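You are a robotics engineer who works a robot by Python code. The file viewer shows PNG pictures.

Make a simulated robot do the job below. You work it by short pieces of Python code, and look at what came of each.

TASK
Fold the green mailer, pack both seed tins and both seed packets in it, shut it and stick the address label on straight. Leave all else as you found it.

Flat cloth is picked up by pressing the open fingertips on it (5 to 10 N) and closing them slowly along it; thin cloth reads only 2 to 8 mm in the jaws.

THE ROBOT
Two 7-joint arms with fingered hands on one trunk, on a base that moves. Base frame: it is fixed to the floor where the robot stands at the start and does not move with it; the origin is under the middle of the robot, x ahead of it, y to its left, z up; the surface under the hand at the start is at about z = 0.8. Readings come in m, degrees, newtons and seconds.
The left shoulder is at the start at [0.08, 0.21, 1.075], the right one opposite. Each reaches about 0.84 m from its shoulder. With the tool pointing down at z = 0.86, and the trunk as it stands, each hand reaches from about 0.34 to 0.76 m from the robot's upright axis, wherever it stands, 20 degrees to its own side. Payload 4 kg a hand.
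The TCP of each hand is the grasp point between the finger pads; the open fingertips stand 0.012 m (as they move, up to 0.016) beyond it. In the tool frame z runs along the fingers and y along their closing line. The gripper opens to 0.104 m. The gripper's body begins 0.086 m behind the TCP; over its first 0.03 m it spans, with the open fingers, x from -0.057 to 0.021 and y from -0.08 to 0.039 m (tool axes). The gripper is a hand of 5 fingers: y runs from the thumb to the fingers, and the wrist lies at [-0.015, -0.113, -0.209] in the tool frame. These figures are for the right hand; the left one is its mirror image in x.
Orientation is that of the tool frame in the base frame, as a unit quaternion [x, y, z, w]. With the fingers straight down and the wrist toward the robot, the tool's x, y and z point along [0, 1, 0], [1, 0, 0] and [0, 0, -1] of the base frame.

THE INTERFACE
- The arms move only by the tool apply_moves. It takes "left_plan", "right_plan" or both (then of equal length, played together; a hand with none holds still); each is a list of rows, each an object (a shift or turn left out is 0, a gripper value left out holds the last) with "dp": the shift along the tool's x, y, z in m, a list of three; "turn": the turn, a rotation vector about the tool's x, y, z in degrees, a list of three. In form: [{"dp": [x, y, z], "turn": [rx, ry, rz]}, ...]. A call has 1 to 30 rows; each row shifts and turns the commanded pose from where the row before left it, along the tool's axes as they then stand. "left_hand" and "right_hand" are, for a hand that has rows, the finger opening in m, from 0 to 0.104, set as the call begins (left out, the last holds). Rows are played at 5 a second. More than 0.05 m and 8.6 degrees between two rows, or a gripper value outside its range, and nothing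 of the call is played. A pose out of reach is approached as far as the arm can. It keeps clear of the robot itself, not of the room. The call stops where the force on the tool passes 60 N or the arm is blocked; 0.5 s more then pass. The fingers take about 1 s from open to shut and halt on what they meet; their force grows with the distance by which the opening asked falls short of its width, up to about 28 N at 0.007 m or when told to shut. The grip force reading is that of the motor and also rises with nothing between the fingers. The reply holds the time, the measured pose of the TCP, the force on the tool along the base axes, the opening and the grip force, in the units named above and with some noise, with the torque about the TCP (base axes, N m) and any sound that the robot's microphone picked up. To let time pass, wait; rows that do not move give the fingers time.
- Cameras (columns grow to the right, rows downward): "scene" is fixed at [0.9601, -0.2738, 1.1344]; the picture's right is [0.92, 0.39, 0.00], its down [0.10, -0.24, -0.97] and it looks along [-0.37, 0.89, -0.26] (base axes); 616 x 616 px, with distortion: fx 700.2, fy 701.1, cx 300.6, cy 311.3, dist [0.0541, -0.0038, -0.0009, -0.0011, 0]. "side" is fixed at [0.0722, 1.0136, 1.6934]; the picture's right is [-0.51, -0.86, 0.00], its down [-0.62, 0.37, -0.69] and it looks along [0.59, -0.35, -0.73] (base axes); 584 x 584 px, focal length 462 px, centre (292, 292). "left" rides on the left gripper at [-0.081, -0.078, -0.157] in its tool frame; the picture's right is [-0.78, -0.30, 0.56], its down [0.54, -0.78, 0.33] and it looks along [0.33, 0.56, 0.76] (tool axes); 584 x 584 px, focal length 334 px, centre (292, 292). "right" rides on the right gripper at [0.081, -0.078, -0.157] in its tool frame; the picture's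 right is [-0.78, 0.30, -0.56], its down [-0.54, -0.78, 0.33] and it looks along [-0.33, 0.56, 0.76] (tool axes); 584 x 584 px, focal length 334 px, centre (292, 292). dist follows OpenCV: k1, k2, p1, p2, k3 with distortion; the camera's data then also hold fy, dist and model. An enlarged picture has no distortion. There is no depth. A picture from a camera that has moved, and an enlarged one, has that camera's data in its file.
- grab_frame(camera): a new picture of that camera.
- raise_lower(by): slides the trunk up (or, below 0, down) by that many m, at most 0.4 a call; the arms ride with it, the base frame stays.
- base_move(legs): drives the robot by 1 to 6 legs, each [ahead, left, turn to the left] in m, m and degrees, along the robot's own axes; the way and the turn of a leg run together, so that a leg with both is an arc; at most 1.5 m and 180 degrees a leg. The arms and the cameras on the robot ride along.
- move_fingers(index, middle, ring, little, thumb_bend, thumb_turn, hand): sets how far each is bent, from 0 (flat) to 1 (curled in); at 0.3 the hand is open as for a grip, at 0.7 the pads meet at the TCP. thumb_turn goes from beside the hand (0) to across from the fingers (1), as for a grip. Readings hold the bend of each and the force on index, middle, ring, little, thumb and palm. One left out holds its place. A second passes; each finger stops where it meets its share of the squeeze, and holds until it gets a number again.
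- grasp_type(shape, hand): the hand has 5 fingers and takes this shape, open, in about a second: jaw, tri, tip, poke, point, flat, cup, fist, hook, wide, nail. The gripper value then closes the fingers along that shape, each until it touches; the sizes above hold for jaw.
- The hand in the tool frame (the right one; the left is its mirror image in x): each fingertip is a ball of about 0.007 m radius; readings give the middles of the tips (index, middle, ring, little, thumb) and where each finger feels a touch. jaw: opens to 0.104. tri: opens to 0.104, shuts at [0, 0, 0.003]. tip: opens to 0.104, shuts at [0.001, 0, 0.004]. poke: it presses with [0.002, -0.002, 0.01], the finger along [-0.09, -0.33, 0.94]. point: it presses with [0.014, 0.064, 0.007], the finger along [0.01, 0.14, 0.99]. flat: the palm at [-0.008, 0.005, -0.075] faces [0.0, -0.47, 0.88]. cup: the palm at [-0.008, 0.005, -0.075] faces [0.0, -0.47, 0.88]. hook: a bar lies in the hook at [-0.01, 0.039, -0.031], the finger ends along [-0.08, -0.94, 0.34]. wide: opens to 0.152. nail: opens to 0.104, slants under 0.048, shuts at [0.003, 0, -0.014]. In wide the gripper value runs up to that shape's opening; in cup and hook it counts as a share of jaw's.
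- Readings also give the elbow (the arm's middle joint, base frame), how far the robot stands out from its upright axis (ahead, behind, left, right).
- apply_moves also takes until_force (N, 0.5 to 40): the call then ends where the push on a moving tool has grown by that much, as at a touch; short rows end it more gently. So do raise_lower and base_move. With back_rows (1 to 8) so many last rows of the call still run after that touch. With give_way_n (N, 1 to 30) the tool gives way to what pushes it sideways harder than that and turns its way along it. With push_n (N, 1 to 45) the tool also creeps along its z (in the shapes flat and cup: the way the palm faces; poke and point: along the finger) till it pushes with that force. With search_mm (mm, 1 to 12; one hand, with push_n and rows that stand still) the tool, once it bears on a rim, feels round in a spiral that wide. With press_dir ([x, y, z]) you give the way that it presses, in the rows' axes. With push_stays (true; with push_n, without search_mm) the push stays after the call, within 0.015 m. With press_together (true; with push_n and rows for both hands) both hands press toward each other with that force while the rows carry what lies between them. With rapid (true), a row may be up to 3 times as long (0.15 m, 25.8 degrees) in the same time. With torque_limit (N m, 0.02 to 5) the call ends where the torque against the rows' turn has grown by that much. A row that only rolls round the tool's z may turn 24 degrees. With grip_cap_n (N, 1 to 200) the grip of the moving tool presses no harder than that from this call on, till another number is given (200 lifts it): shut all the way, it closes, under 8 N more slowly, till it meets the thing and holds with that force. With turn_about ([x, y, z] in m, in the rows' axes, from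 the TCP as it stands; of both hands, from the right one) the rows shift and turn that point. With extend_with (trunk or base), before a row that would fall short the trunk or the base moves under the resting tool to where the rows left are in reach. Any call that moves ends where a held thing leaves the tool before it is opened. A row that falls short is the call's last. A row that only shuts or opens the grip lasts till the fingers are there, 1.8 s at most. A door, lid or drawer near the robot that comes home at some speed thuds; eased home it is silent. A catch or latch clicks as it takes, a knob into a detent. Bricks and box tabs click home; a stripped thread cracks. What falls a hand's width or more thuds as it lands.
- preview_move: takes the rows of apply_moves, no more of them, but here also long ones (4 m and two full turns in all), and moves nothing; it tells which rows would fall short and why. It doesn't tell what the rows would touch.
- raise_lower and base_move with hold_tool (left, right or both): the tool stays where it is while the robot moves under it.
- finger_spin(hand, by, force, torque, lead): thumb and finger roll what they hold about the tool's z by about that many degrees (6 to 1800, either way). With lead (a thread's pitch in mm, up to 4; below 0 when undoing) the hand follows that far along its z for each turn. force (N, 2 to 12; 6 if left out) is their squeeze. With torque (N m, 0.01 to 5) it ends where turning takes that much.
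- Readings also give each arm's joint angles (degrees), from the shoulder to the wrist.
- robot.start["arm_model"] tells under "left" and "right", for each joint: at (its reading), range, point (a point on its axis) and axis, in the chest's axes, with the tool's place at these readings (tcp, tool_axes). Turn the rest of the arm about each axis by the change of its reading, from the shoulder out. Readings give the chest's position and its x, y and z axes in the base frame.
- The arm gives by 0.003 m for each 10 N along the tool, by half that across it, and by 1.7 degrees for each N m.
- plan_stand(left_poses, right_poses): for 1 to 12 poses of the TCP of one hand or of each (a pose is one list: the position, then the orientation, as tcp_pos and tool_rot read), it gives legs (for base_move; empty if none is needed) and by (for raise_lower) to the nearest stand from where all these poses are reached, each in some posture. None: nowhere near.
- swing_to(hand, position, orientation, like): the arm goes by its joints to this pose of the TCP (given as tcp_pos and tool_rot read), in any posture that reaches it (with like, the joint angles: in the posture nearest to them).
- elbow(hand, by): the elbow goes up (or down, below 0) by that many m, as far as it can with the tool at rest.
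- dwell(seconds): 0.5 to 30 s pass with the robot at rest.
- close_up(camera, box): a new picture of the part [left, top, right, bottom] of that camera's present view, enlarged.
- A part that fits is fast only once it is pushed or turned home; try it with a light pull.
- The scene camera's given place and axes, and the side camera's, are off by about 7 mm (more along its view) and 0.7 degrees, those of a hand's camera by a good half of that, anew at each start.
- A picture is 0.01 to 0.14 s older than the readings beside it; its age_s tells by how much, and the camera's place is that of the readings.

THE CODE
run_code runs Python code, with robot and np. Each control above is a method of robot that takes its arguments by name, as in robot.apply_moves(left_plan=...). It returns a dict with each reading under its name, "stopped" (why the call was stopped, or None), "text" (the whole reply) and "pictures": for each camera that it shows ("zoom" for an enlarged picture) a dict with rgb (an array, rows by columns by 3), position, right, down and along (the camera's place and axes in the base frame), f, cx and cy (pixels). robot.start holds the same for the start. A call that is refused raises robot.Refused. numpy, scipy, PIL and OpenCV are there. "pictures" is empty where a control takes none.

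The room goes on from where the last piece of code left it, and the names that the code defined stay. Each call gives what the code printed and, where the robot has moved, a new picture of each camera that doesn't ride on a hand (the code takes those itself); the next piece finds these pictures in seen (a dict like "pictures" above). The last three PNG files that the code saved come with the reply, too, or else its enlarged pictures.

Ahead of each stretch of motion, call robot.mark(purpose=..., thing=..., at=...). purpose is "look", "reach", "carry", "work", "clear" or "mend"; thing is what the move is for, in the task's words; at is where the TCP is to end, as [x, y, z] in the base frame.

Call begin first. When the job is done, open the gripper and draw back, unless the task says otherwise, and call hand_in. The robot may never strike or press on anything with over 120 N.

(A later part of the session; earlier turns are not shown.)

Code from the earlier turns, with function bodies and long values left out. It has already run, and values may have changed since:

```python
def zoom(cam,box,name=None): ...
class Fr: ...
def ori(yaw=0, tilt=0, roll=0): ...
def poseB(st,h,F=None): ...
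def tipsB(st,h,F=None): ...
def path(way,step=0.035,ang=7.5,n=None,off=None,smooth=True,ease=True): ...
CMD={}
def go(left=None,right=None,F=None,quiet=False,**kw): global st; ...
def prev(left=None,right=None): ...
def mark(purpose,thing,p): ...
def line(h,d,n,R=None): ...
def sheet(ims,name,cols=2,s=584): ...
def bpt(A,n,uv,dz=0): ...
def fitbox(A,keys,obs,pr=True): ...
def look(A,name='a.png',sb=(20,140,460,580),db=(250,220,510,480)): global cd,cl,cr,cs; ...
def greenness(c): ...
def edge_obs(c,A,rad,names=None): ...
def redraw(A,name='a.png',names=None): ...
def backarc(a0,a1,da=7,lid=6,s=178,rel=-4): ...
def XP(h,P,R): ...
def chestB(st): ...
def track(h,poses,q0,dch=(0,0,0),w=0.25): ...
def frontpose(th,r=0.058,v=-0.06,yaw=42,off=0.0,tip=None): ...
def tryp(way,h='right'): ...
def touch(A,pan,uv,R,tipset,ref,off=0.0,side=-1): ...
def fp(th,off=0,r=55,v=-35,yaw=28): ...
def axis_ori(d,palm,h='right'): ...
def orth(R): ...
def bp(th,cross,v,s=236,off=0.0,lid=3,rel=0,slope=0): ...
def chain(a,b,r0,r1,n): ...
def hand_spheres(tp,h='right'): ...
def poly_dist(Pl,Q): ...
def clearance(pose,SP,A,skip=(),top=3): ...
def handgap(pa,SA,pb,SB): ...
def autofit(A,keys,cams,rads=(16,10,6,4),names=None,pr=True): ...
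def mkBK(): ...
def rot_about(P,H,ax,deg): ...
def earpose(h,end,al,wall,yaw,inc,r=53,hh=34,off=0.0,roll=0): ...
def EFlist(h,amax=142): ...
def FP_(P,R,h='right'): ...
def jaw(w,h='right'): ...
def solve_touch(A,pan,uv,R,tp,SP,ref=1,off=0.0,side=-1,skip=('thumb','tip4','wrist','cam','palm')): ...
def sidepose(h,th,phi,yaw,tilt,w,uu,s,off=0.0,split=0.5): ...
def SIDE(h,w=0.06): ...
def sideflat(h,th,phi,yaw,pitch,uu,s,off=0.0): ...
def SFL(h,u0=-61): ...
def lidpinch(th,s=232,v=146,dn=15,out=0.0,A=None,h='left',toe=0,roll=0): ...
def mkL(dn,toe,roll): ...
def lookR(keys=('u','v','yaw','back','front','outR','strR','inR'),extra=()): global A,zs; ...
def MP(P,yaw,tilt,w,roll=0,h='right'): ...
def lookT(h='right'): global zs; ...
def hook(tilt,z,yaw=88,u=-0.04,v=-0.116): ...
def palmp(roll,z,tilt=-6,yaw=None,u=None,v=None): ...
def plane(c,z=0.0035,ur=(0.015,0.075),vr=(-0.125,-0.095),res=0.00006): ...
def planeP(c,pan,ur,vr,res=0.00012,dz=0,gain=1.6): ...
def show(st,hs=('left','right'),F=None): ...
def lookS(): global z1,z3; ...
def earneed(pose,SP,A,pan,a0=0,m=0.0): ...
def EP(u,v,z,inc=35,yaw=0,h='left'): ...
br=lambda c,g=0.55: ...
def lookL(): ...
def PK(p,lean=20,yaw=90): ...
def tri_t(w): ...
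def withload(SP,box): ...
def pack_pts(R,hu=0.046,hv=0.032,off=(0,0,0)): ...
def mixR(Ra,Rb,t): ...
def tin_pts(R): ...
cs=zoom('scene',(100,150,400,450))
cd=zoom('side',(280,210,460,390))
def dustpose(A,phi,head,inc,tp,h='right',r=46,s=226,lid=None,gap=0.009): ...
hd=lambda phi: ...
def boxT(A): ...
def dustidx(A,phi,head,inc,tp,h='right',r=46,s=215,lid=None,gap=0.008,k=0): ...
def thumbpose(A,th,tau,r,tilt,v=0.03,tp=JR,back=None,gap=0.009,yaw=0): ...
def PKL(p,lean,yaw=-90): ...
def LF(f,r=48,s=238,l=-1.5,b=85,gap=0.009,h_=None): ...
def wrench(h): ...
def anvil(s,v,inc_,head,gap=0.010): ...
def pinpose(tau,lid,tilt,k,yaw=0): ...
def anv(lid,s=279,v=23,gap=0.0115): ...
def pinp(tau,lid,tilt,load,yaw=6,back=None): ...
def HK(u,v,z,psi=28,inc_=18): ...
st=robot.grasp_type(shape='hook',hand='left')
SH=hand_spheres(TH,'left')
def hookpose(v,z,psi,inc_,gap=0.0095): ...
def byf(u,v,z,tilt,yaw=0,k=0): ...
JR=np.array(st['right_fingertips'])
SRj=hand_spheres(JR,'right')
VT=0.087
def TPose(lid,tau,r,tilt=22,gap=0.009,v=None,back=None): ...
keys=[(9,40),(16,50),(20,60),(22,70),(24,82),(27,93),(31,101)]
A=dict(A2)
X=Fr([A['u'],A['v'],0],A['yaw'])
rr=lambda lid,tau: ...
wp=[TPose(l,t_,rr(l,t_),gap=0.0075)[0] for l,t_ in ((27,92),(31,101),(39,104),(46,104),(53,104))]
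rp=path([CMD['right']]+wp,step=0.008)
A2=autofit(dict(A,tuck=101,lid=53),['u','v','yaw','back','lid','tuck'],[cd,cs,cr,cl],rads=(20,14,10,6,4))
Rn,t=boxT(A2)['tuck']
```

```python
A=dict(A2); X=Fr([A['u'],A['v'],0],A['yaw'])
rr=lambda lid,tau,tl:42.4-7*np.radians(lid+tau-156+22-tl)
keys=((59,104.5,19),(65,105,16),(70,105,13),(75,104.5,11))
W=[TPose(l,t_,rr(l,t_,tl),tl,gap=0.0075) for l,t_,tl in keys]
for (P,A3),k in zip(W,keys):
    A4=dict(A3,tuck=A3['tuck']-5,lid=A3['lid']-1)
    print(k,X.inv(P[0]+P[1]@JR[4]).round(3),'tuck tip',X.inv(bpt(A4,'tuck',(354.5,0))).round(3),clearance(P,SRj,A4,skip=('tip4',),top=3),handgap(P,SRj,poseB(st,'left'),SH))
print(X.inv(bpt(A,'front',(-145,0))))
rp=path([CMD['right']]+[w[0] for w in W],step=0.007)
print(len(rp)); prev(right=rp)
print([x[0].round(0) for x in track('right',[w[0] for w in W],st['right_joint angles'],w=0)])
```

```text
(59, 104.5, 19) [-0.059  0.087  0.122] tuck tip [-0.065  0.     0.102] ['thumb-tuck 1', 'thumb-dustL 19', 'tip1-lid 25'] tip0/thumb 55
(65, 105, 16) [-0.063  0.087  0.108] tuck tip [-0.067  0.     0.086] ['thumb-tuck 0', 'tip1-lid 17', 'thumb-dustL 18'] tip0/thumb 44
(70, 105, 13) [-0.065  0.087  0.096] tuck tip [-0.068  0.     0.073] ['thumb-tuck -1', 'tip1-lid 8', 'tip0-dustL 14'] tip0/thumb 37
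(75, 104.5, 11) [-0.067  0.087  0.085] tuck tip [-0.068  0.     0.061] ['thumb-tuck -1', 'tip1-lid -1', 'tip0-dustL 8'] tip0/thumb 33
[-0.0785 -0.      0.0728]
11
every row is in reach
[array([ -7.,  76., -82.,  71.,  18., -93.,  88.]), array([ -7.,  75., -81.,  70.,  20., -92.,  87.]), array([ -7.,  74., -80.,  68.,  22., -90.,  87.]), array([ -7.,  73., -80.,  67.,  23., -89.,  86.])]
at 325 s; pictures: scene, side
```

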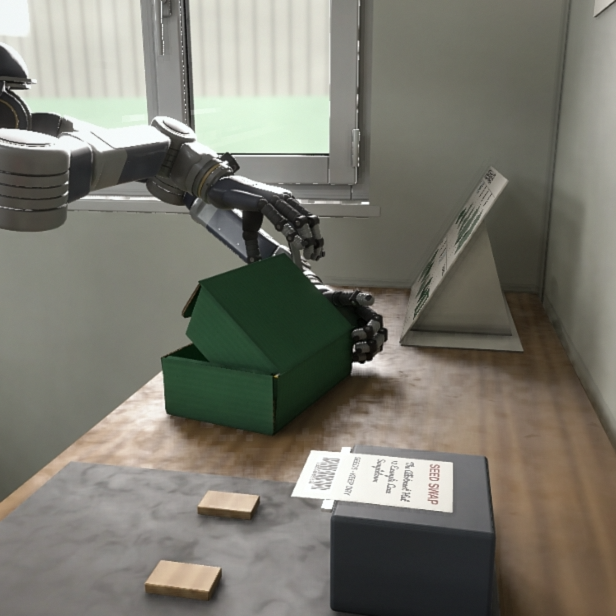

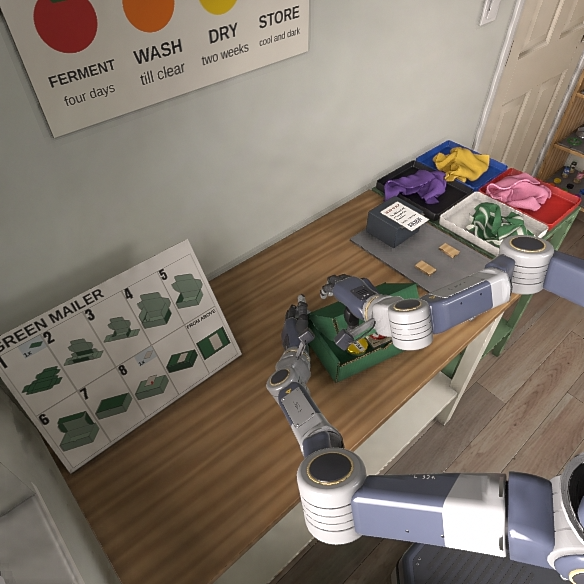

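```python
keys=((59,104.5,21),(65,105,20),(70,105,18),(75,104.5,14))
W=[TPose(l,t_,rr(l,t_,tl),tl,gap=0.0075) for l,t_,tl in keys]
rp=path([CMD['right']]+[w[0] for w in W],step=0.007)
mark('work','lid of the mailer',rp[-1][0])
go(right=rp); show(st,['left']); print(st['right_touch'])
look(None,'a.png',sb=(130,250,400,520),db=(280,270,440,430))
A2=autofit(dict(A,tuck=99,lid=74),['u','v','yaw','back','lid','tuck','front'],[cd,cs,cr,cl],rads=(14,10,6,4)); redraw(A2,'b.png'); redraw(None,'a.png')
Rn,t=boxT(A2)['lid']; print(((tipsB(st,'right')-t)@Rn).round(4)); print(X.inv(tipsB(st,'right')).round(4))
```

```text
t 327.9 stopped None
  right p [0.0016 0.0473 0.0994] z [ 0.23 -0.06 -0.97] y [ 0.94 -0.23  0.24] F [-2.7  1.3  2. ] w 0.0795 ff [0.1, 0.0, 0.0, 0.0, 3.7, 0.1] 
     q [-6.9, 73.2, -81.7, 69.9, 20.3, -90.6, 88.1] elb [-0.217 -0.226  0.261]
t 327.9 stopped None
  left p [0.0812 0.0205 0.051 ] z [-0.   -0.94 -0.35] y [ 1. -0.  0.] F [ 2.8 -1.4 -0.3] w 0.0397 ff [0.1, 0.0, 2.7, 0.1, 0.0, 0.0] 
     q [29.9, 71.1, -113.5, 48.9, 21.2, 29.5, 134.3] elb [-0.27   0.341  0.26 ]
[None, None, None, None, [0.0003, -0.043, 0.0065]]
fit u=0.0041(0.2) v=-0.0436(0.2) yaw=-14.1(0.1) back=84.6(0.4) lid=75.6(0.4) tuck=99.1(1.5) front=83.4(1.1) n 392 med 0.88
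[[ 0.2117  0.0937 -0.0108]
 [ 0.2115  0.0768 -0.0101]
 [ 0.2143  0.0608 -0.0141]
 [ 0.2214  0.0455 -0.027 ]
 [ 0.2917  0.0875  0.0415]]
[[ 0.023   0.0939  0.1071]
 [ 0.023   0.077   0.1063]
 [ 0.0217  0.061   0.1111]
 [ 0.0194  0.0457  0.1256]
 [-0.07    0.0877  0.0849]]
at 328 s; pictures: scene, side, b.png, a.png
```

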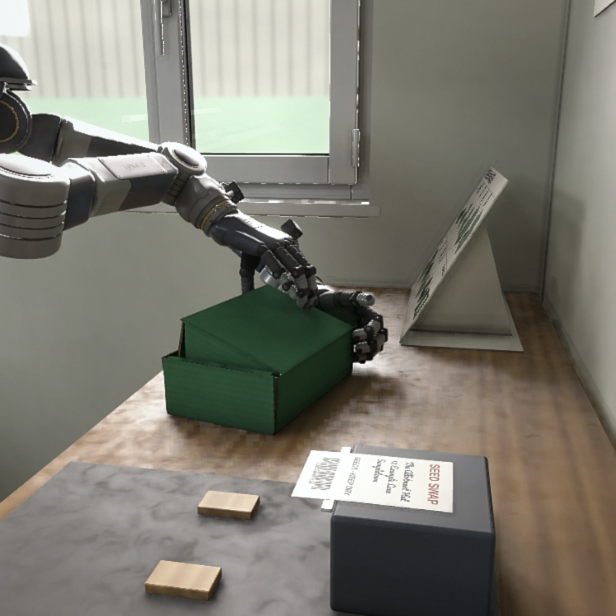

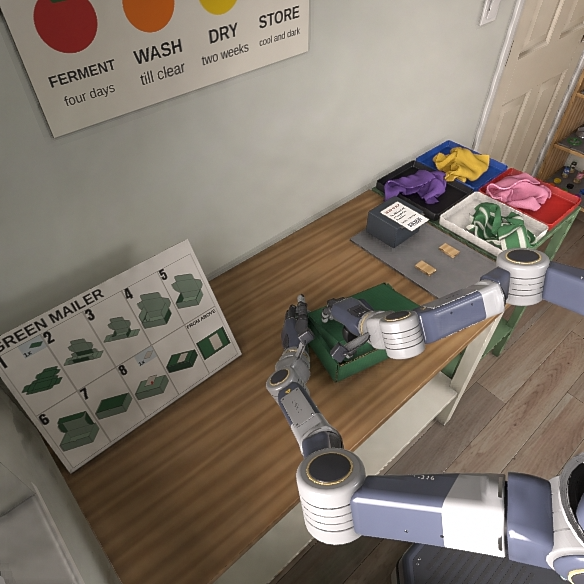

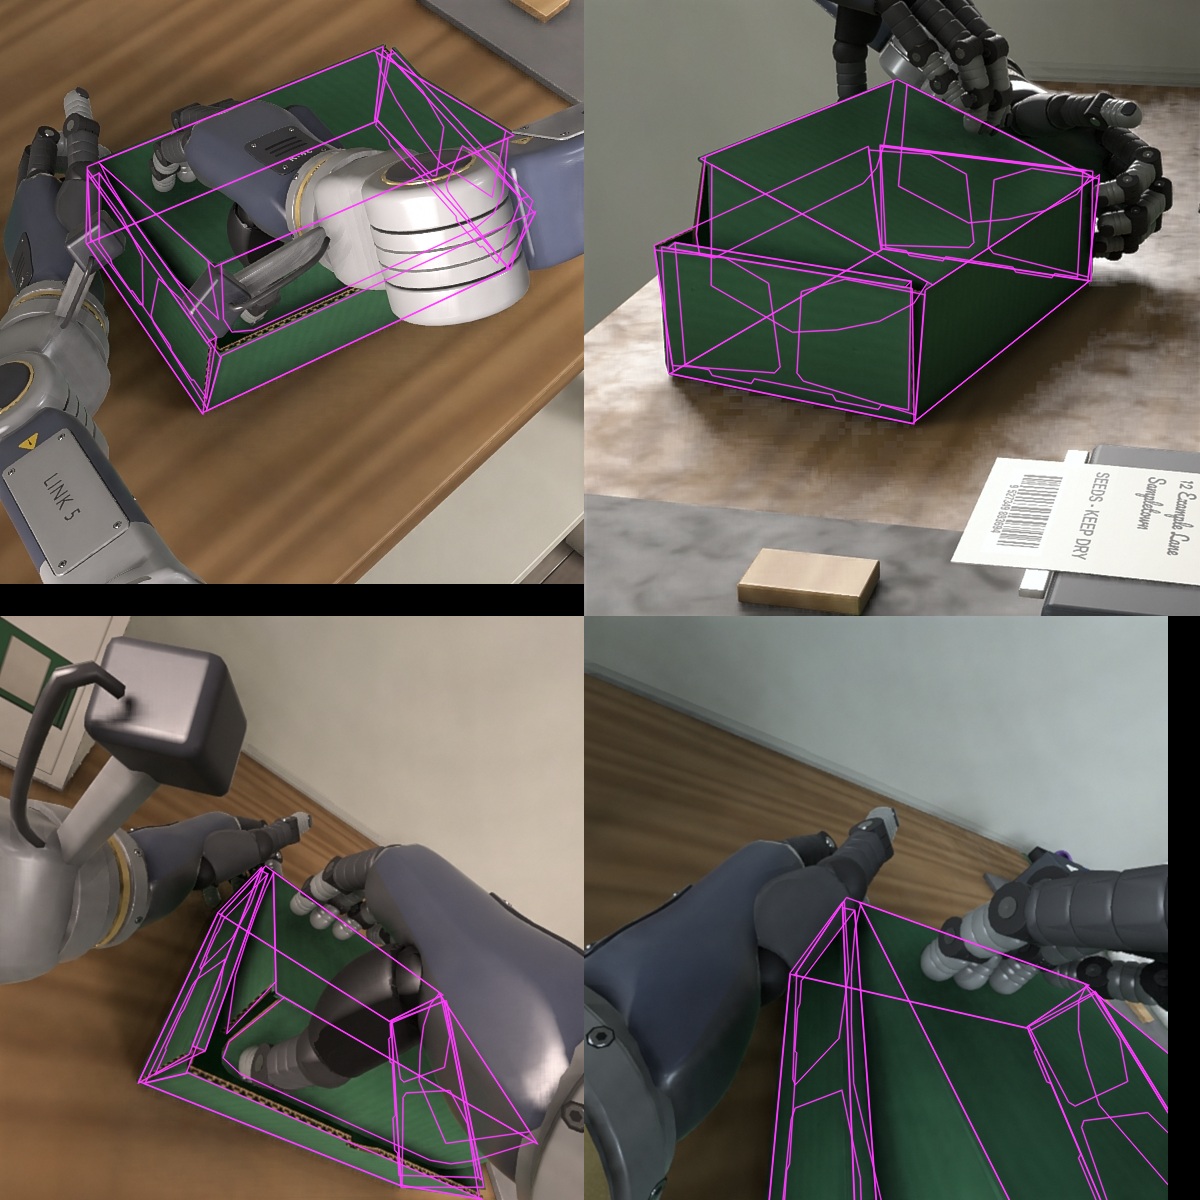

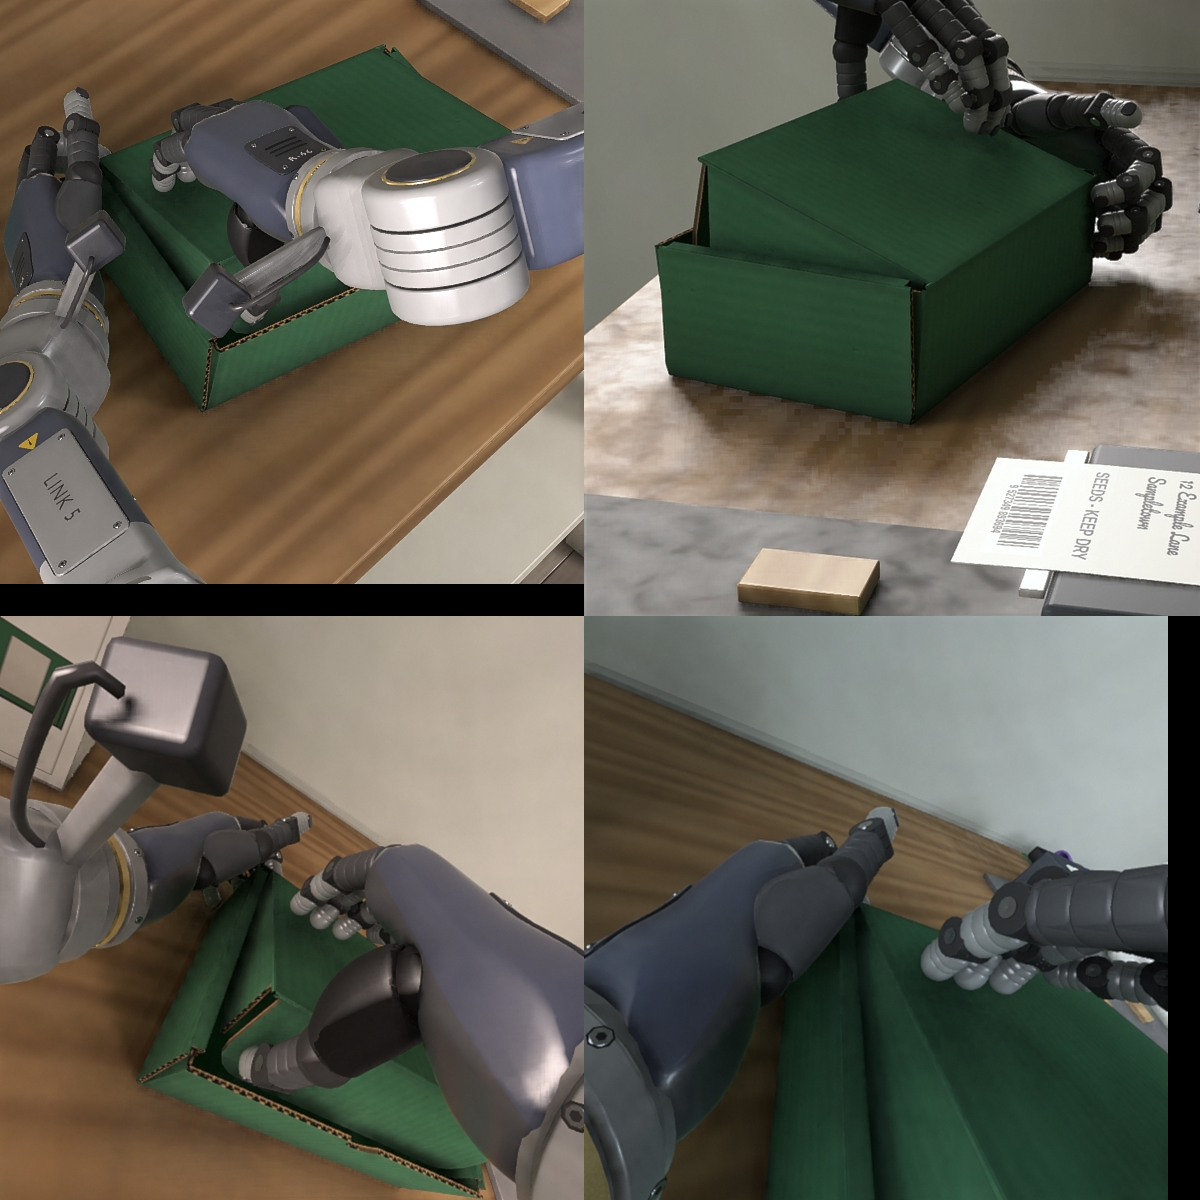

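```python
A=dict(A2); X=Fr([A['u'],A['v'],0],A['yaw']); JW=jaw(0.104)
off=CMD['right'][0]-poseB(st,'right')[0]; print(X.R.T@off)
def bym(u,z,tilt,J=JW,v=0.077):
    R=X.R@ori(0,tilt,0); return (X([u,v,z])-R@J[1],R)
Jm=(JW+JR)/2
rp=[bym(0.024,0.1025,11,JR),bym(0.021,0.1025,8.5,Jm),bym(0.018,0.102,7),bym(0.017,0.099,7),bym(0.016,0.094,7),bym(0.015,0.089,7),bym(0.0145,0.084,7),bym(0.014,0.081,7),bym(0.014,0.0795,7)]
print([X.inv(p[0]+p[1]@J[4]).round(3) for p,J in zip(rp,[JR,Jm]+[JW]*7)])
SRw=hand_spheres(JW,'right'); print(handgap(rp[-1],SRw,poseB(st,'left'),SH),clearance(rp[-1],SRw,dict(A,lid=95.4,tuck=88),skip=('tip0','tip1'),top=4))
if prev(right=rp):
    mark('work','lid of the mailer',rp[-1][0])
    go(right=rp,right_hand=0.104); show(st,['left']); print(st['right_touch'])
look(None,'a.png',sb=(130,250,400,520),db=(280,270,440,430))
A2=autofit(dict(A,tuck=88,lid=95),['u','v','yaw','back','lid','front'],[cd,cs,cr,cl],rads=(14,10,6,4))
print(X.inv(tipsB(st,'right')).round(4))
```

```text
[ 0.0024 -0.0007 -0.0004]
[array([-0.069,  0.088,  0.086]), array([-0.085,  0.088,  0.088]), array([-0.1  ,  0.088,  0.089]), array([-0.101,  0.088,  0.086]), array([-0.102,  0.088,  0.081]), array([-0.103,  0.088,  0.076]), array([-0.103,  0.088,  0.071]), array([-0.104,  0.088,  0.068]), array([-0.104,  0.088,  0.067])]
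dist0/thumb 36 ['tip2-lid 2', 'dist0-dustL 12', 'thumb-front 12', 'dist0-inL 13']
every row is in reach
t 330.0 stopped None
  right p [-0.018   0.0537  0.0776] z [ 0.13 -0.03 -0.99] y [ 0.96 -0.23  0.14] F [ 0.6 -0.6  4.3] w 0.0963 ff [0.0, 4.6, 0.0, 0.1, 0.0, 0.0] 
     q [-7.2, 71.1, -80.0, 69.7, 23.8, -90.8, 87.5] elb [-0.221 -0.224  0.252]
t 330.0 stopped None
  left p [0.0807 0.0206 0.051 ] z [-0.   -0.93 -0.36] y [ 1. -0.  0.] F [-0.1  1.1  0. ] w 0.0397 ff [0.0, 0.0, 0.0, 0.0, 0.1, 0.1] 
     q [29.8, 70.8, -113.4, 48.7, 21.2, 29.5, 134.1] elb [-0.27   0.341  0.26 ]
[None, [-0.0099, 0.0626, 0.0107], None, None, None]
fit u=0.0029(0.2) v=-0.0437(0.2) yaw=-13.1(0.2) back=85.1(0.4) lid=91.6(0.3) front=81.9(0.6) n 391 med 0.83
[[ 0.0133  0.0953  0.0825]
 [ 0.0154  0.079   0.0823]
 [ 0.0147  0.0635  0.085 ]
 [ 0.0079  0.0465  0.1042]
 [-0.104   0.0888  0.0667]]
at 331 s; pictures: scene, side, a.png
```

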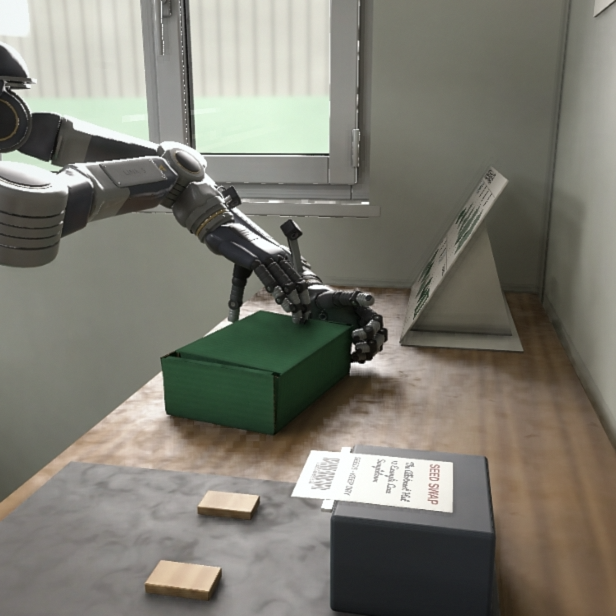

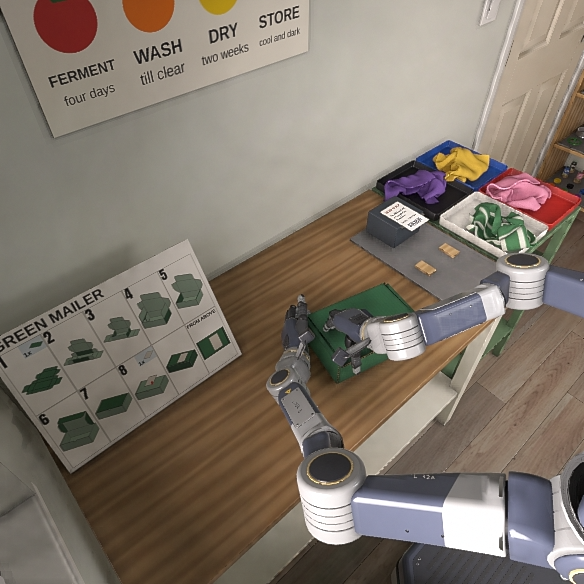

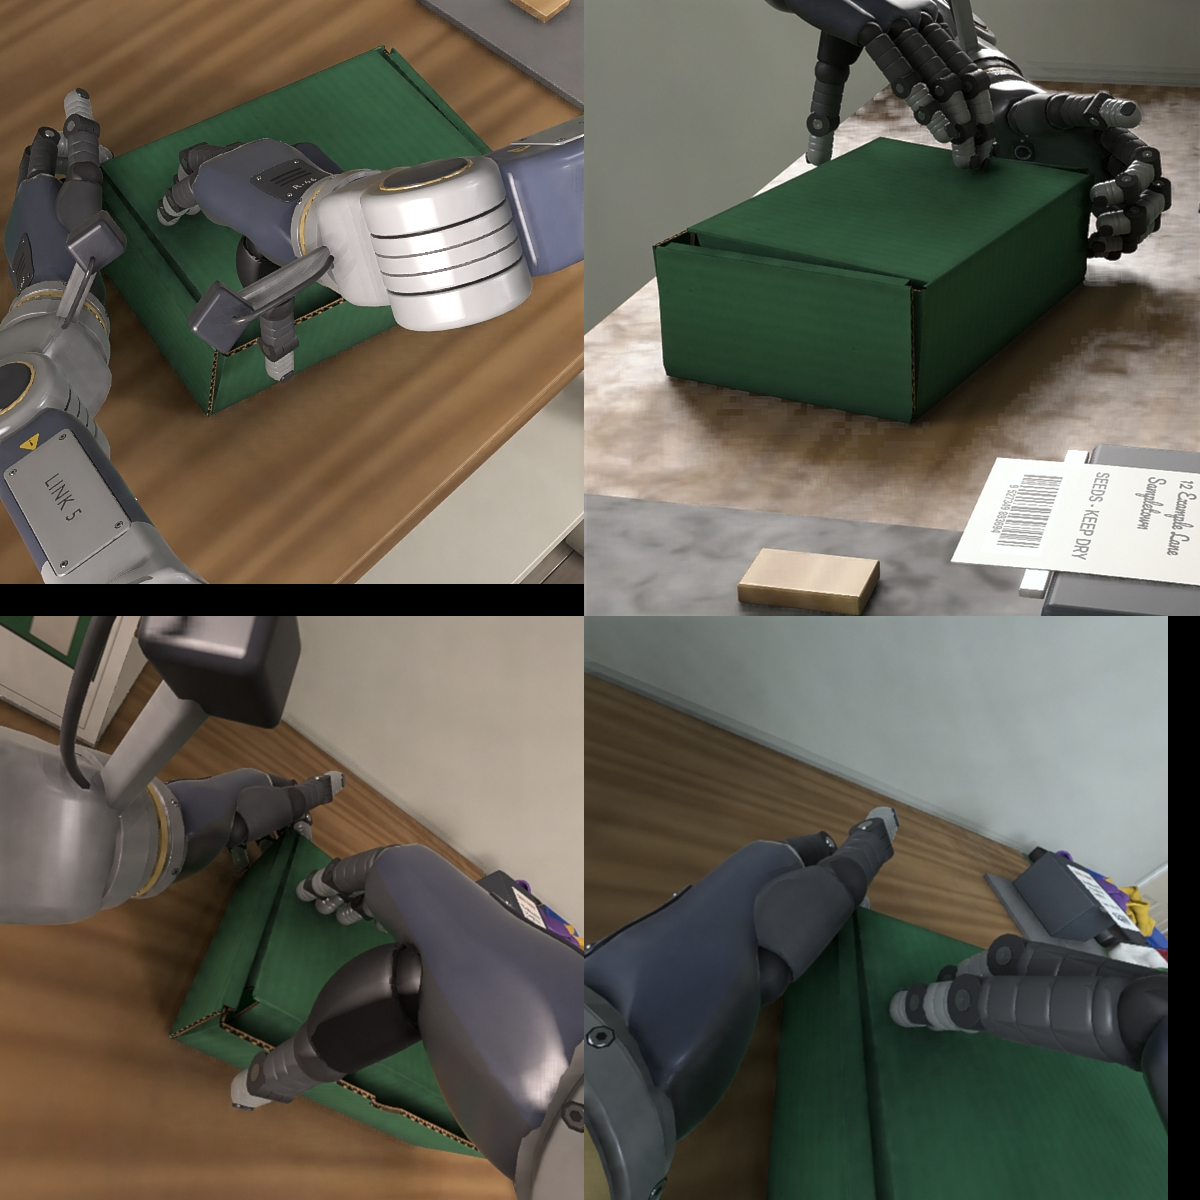

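```python
mark('work','lid of the mailer',CMD['right'][0]+[0,0,-0.007])
go(right=line('right',(0,0,-0.007),4)); print(st['right_bend'],X.inv(tipsB(st,'right')).round(4))
look(None,'a.png',sb=(130,250,400,520),db=(280,270,440,430))
A2=autofit(dict(A2,tuck=88,lid=95),['u','v','yaw','back','lid','front'],[cd,cs,cr,cl],rads=(10,6,4))
```

```text
t 333.0 stopped None
  right p [-0.0174  0.0529  0.0733] z [ 0.14 -0.03 -0.99] y [ 0.96 -0.23  0.14] F [-1.7 -0.3  7.7] w 0.0959 ff [0.1, 7.4, 0.1, 0.0, 0.0, 0.0] 
     q [-7.3, 70.5, -80.3, 69.3, 23.0, -90.2, 87.9] elb [-0.22  -0.221  0.253]
[0.31, 0.3, 0.3, 0.3, 0.34, 0.97] [[ 0.014   0.0947  0.0786]
 [ 0.0147  0.078   0.0775]
 [ 0.0154  0.0629  0.081 ]
 [ 0.0085  0.0458  0.1001]
 [-0.1015  0.0877  0.0623]]
fit u=0.0031(0.2) v=-0.0438(0.2) yaw=-13.1(0.1) back=85.2(0.4) lid=92.6(0.4) front=85.2(0.6) n 361 med 0.76
at 334 s; pictures: scene, side, a.png
```

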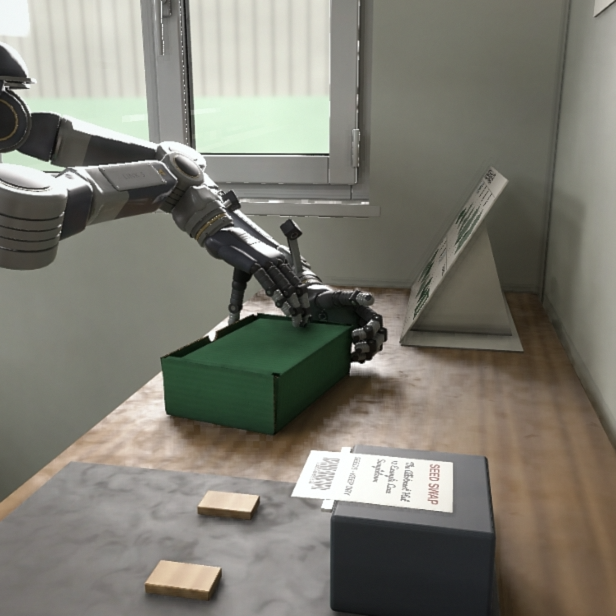

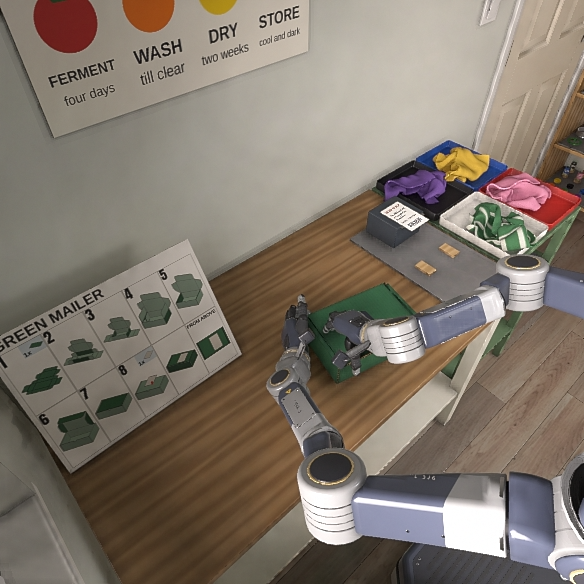

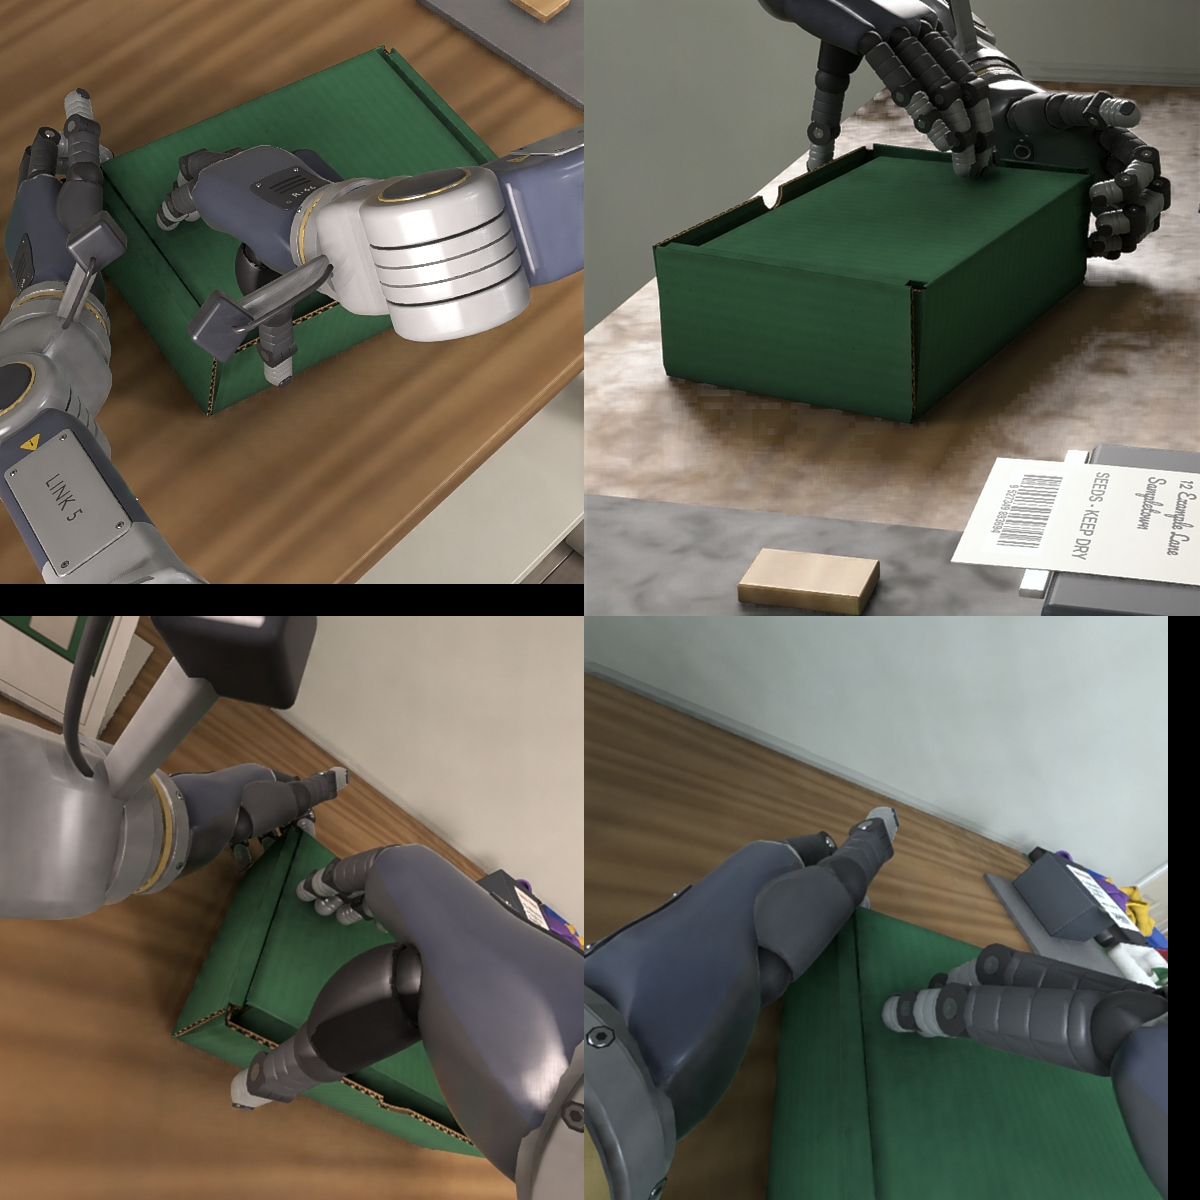

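```python
mark('work','front wall of the mailer',CMD['right'][0])
st=robot.move_fingers(thumb_bend=0.50,hand='right'); show(st); print(st['right_bend'],X.inv(tipsB(st,'right')).round(4))
look(None,'a.png',sb=(130,250,400,520),db=(280,270,440,430))
A2=autofit(dict(A2,tuck=88,lid=95,front=87),['u','v','yaw','back','lid','front'],[cd,cs,cr,cl],rads=(10,6,4),names=['base','front','back','lid','outL','outR','strL','strR'])
```

```text
t 336.1 stopped None
  left p [0.0812 0.0206 0.0515] z [-0.   -0.94 -0.35] y [ 1.   -0.01  0.01] F [ 3.3 -2.  -1.2] w 0.0397 ff [1.2, 0.0, 2.5, 0.1, 0.0, 0.0] 
     q [29.6, 70.8, -113.5, 48.4, 21.2, 29.7, 134.2] elb [-0.267  0.339  0.261]
  right p [-0.0189  0.0547  0.0729] z [ 0.14 -0.03 -0.99] y [ 0.96 -0.23  0.14] F [-4.2  0.8  5.3] w 0.0759 ff [0.2, 5.7, 0.1, 0.1, 5.6, 0.0] 
     q [-7.3, 70.3, -80.5, 69.6, 23.0, -90.1, 87.9] elb [-0.225 -0.223  0.25 ]
  >> ['left_mean force: [1.07, -0.07, 0.14]', 'right_mean force: [-3.01, 0.1, 6.01]']
[0.31, 0.27, 0.3, 0.3, 0.44, 0.96] [[ 0.0121  0.0963  0.078 ]
 [ 0.0169  0.0798  0.0792]
 [ 0.0136  0.0645  0.0805]
 [ 0.0068  0.0475  0.0997]
 [-0.0776  0.0953  0.0645]]
fit u=0.0055(0.2) v=-0.0427(0.2) yaw=-14.3(0.1) back=84.5(0.4) lid=94.8(0.4) front=92.6(0.6) n 343 med 0.79
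at 336 s; pictures: scene, side, a.png
```

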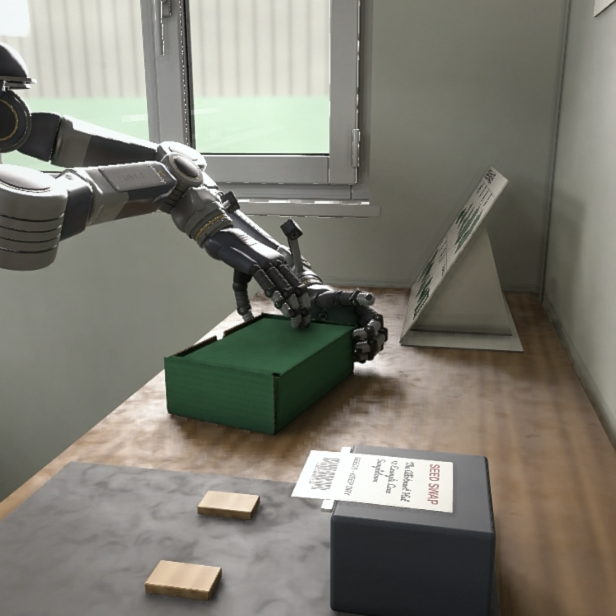

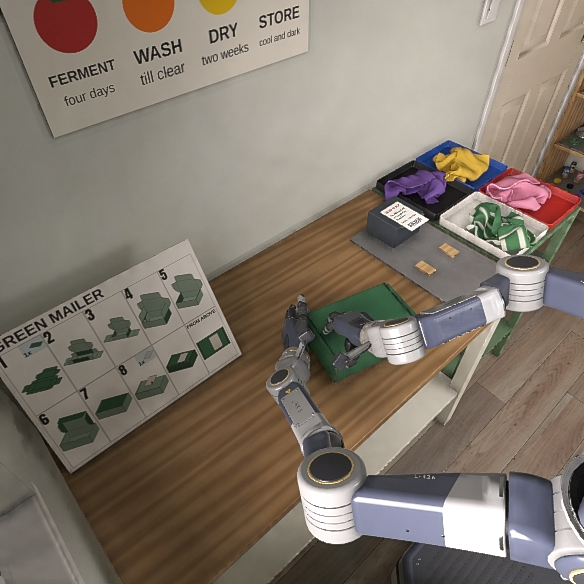

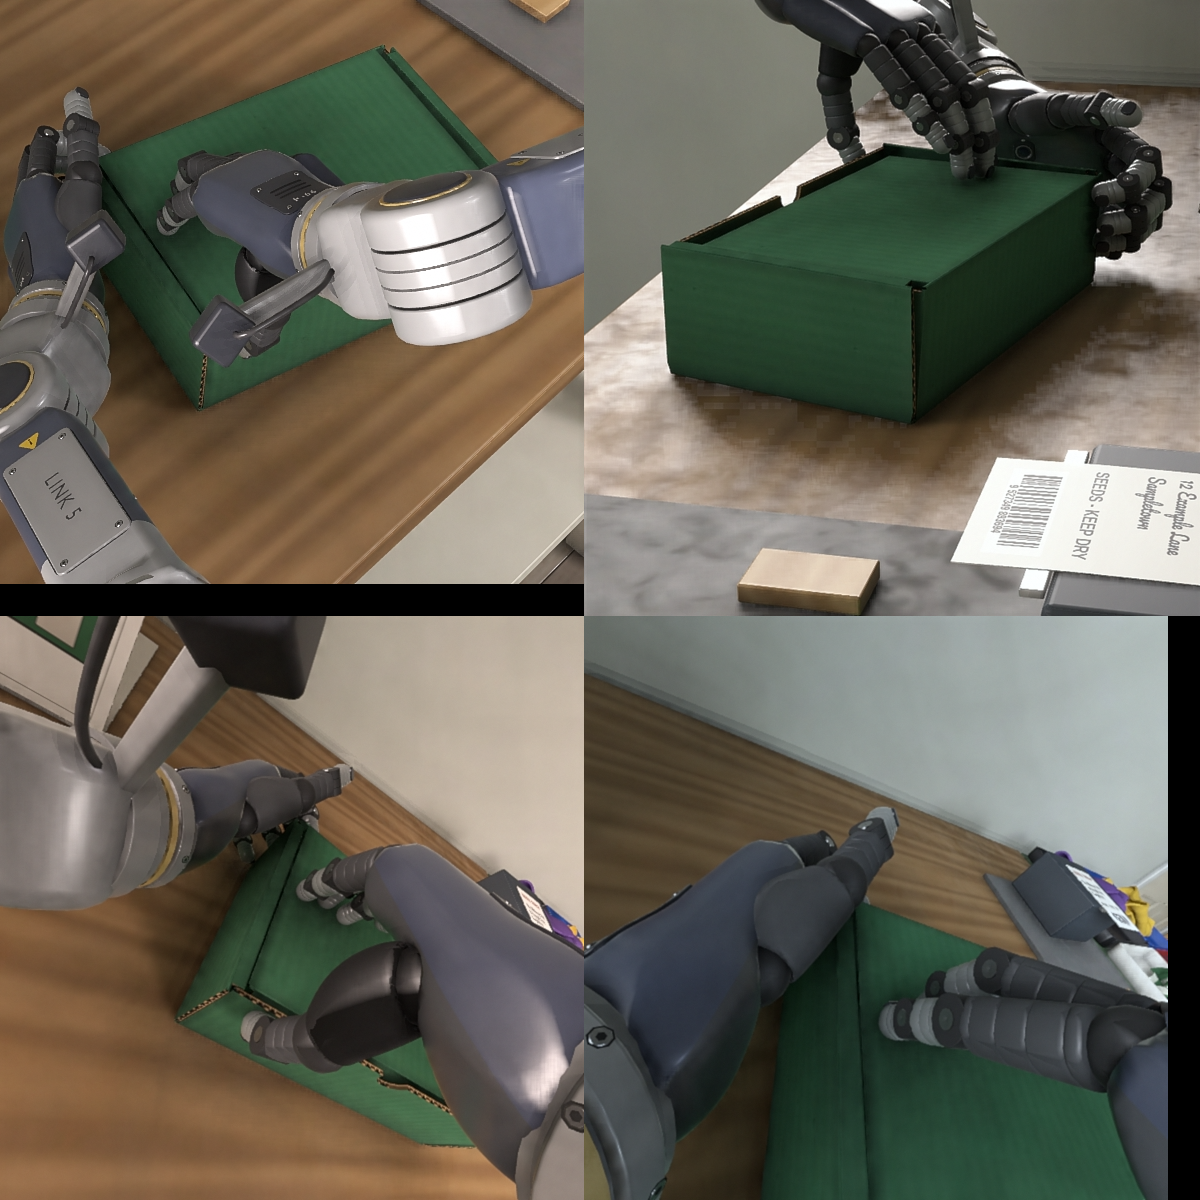

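```python
A=dict(A2); X=Fr([A['u'],A['v'],0],A['yaw'])
p0,R0=CMD['right']
rp=[(p0+[0,0,z],R0) for z in (0,0.001,0.003,0.006,0.010,0.016,0.024,0.034)]
mark('clear','lid of the mailer',rp[-1][0])
go(right=rp,right_hand=0.104); show(st,['left'])
look(None,'a.png',sb=(130,250,400,520),db=(280,270,440,430))
A2=autofit(dict(A2,tuck=88,lid=94,front=88),['u','v','yaw','back','lid','front'],[cd,cs,cr,cl],rads=(10,6,4),names=['base','front','back','lid','outL','outR','strL','strR'])
```

```text
t 338.6 stopped None
  right p [-0.0181  0.052   0.1041] z [ 0.12 -0.03 -0.99] y [ 0.96 -0.24  0.13] F [-0.4 -0.2  0.7] w 0.0959 ff [0.1, 0.1, 0.0, 0.0, 0.0, 0.1] 
     q [-6.8, 73.9, -78.5, 71.2, 26.5, -93.3, 86.1] elb [-0.218 -0.222  0.264]
t 338.6 stopped None
  left p [0.0809 0.0208 0.051 ] z [-0.   -0.93 -0.36] y [ 1. -0.  0.] F [-0.5  0.2 -0.6] w 0.0397 ff [0.0, 0.0, 0.0, 0.0, 0.1, 0.0] 
     q [30.0, 71.0, -113.5, 49.0, 21.2, 29.3, 134.1] elb [-0.268  0.339  0.264]
fit u=0.0023(0.2) v=-0.0425(0.2) yaw=-13.1(0.1) back=83.5(0.4) lid=95.3(0.5) front=92.8(0.7) n 375 med 0.91
at 340 s; pictures: scene, side, a.png
```

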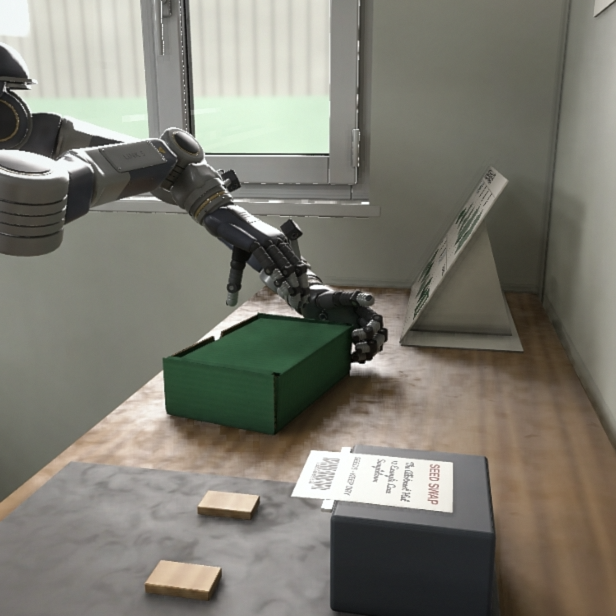

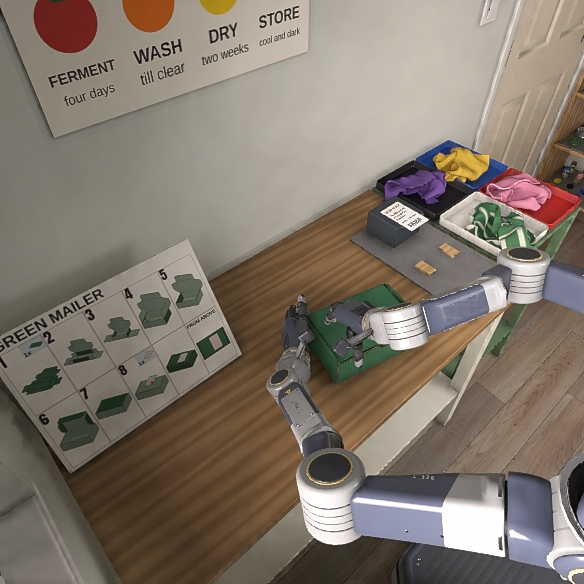

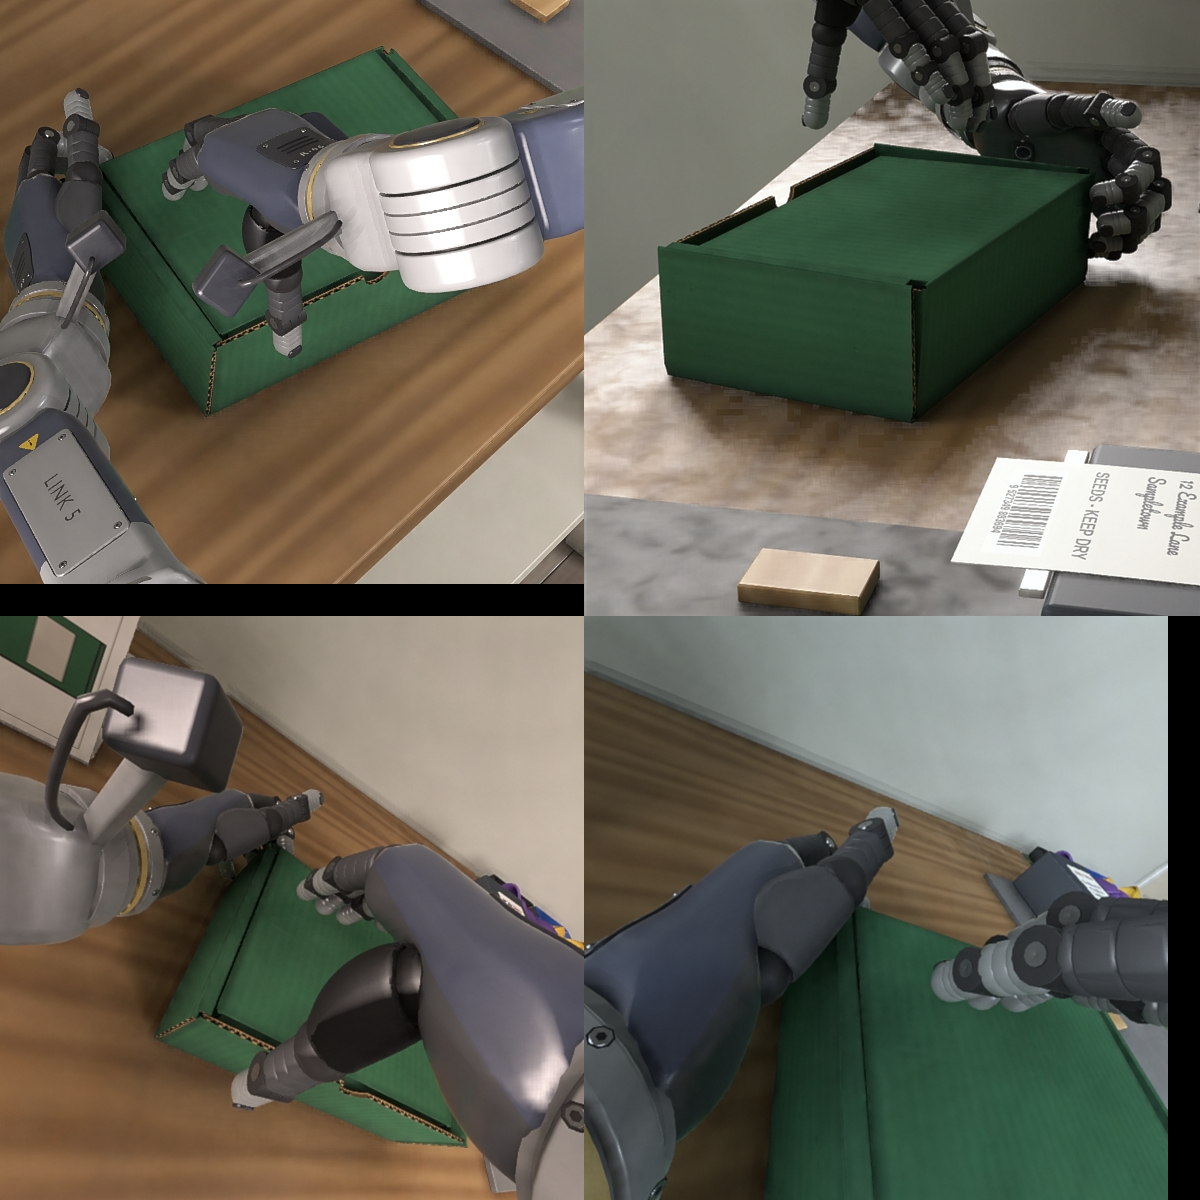

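```python
A=dict(A2); X=Fr([A['u'],A['v'],0],A['yaw'])
c1=zoom('scene',(280,410,480,610)); c2=zoom('scene',(280,435,380,535)); c3=zoom('side',(365,185,435,255)); c4=zoom('side',(125,310,245,430))
sheet([c1,c2,c3,c4],'a.png')
c5=zoom('side',(160,320,240,400)); c6=zoom('right',(0,0,150,150)); sheet([c5,c6],'b.png')
```

```text
at 345 s; pictures: a.png, b.png
```

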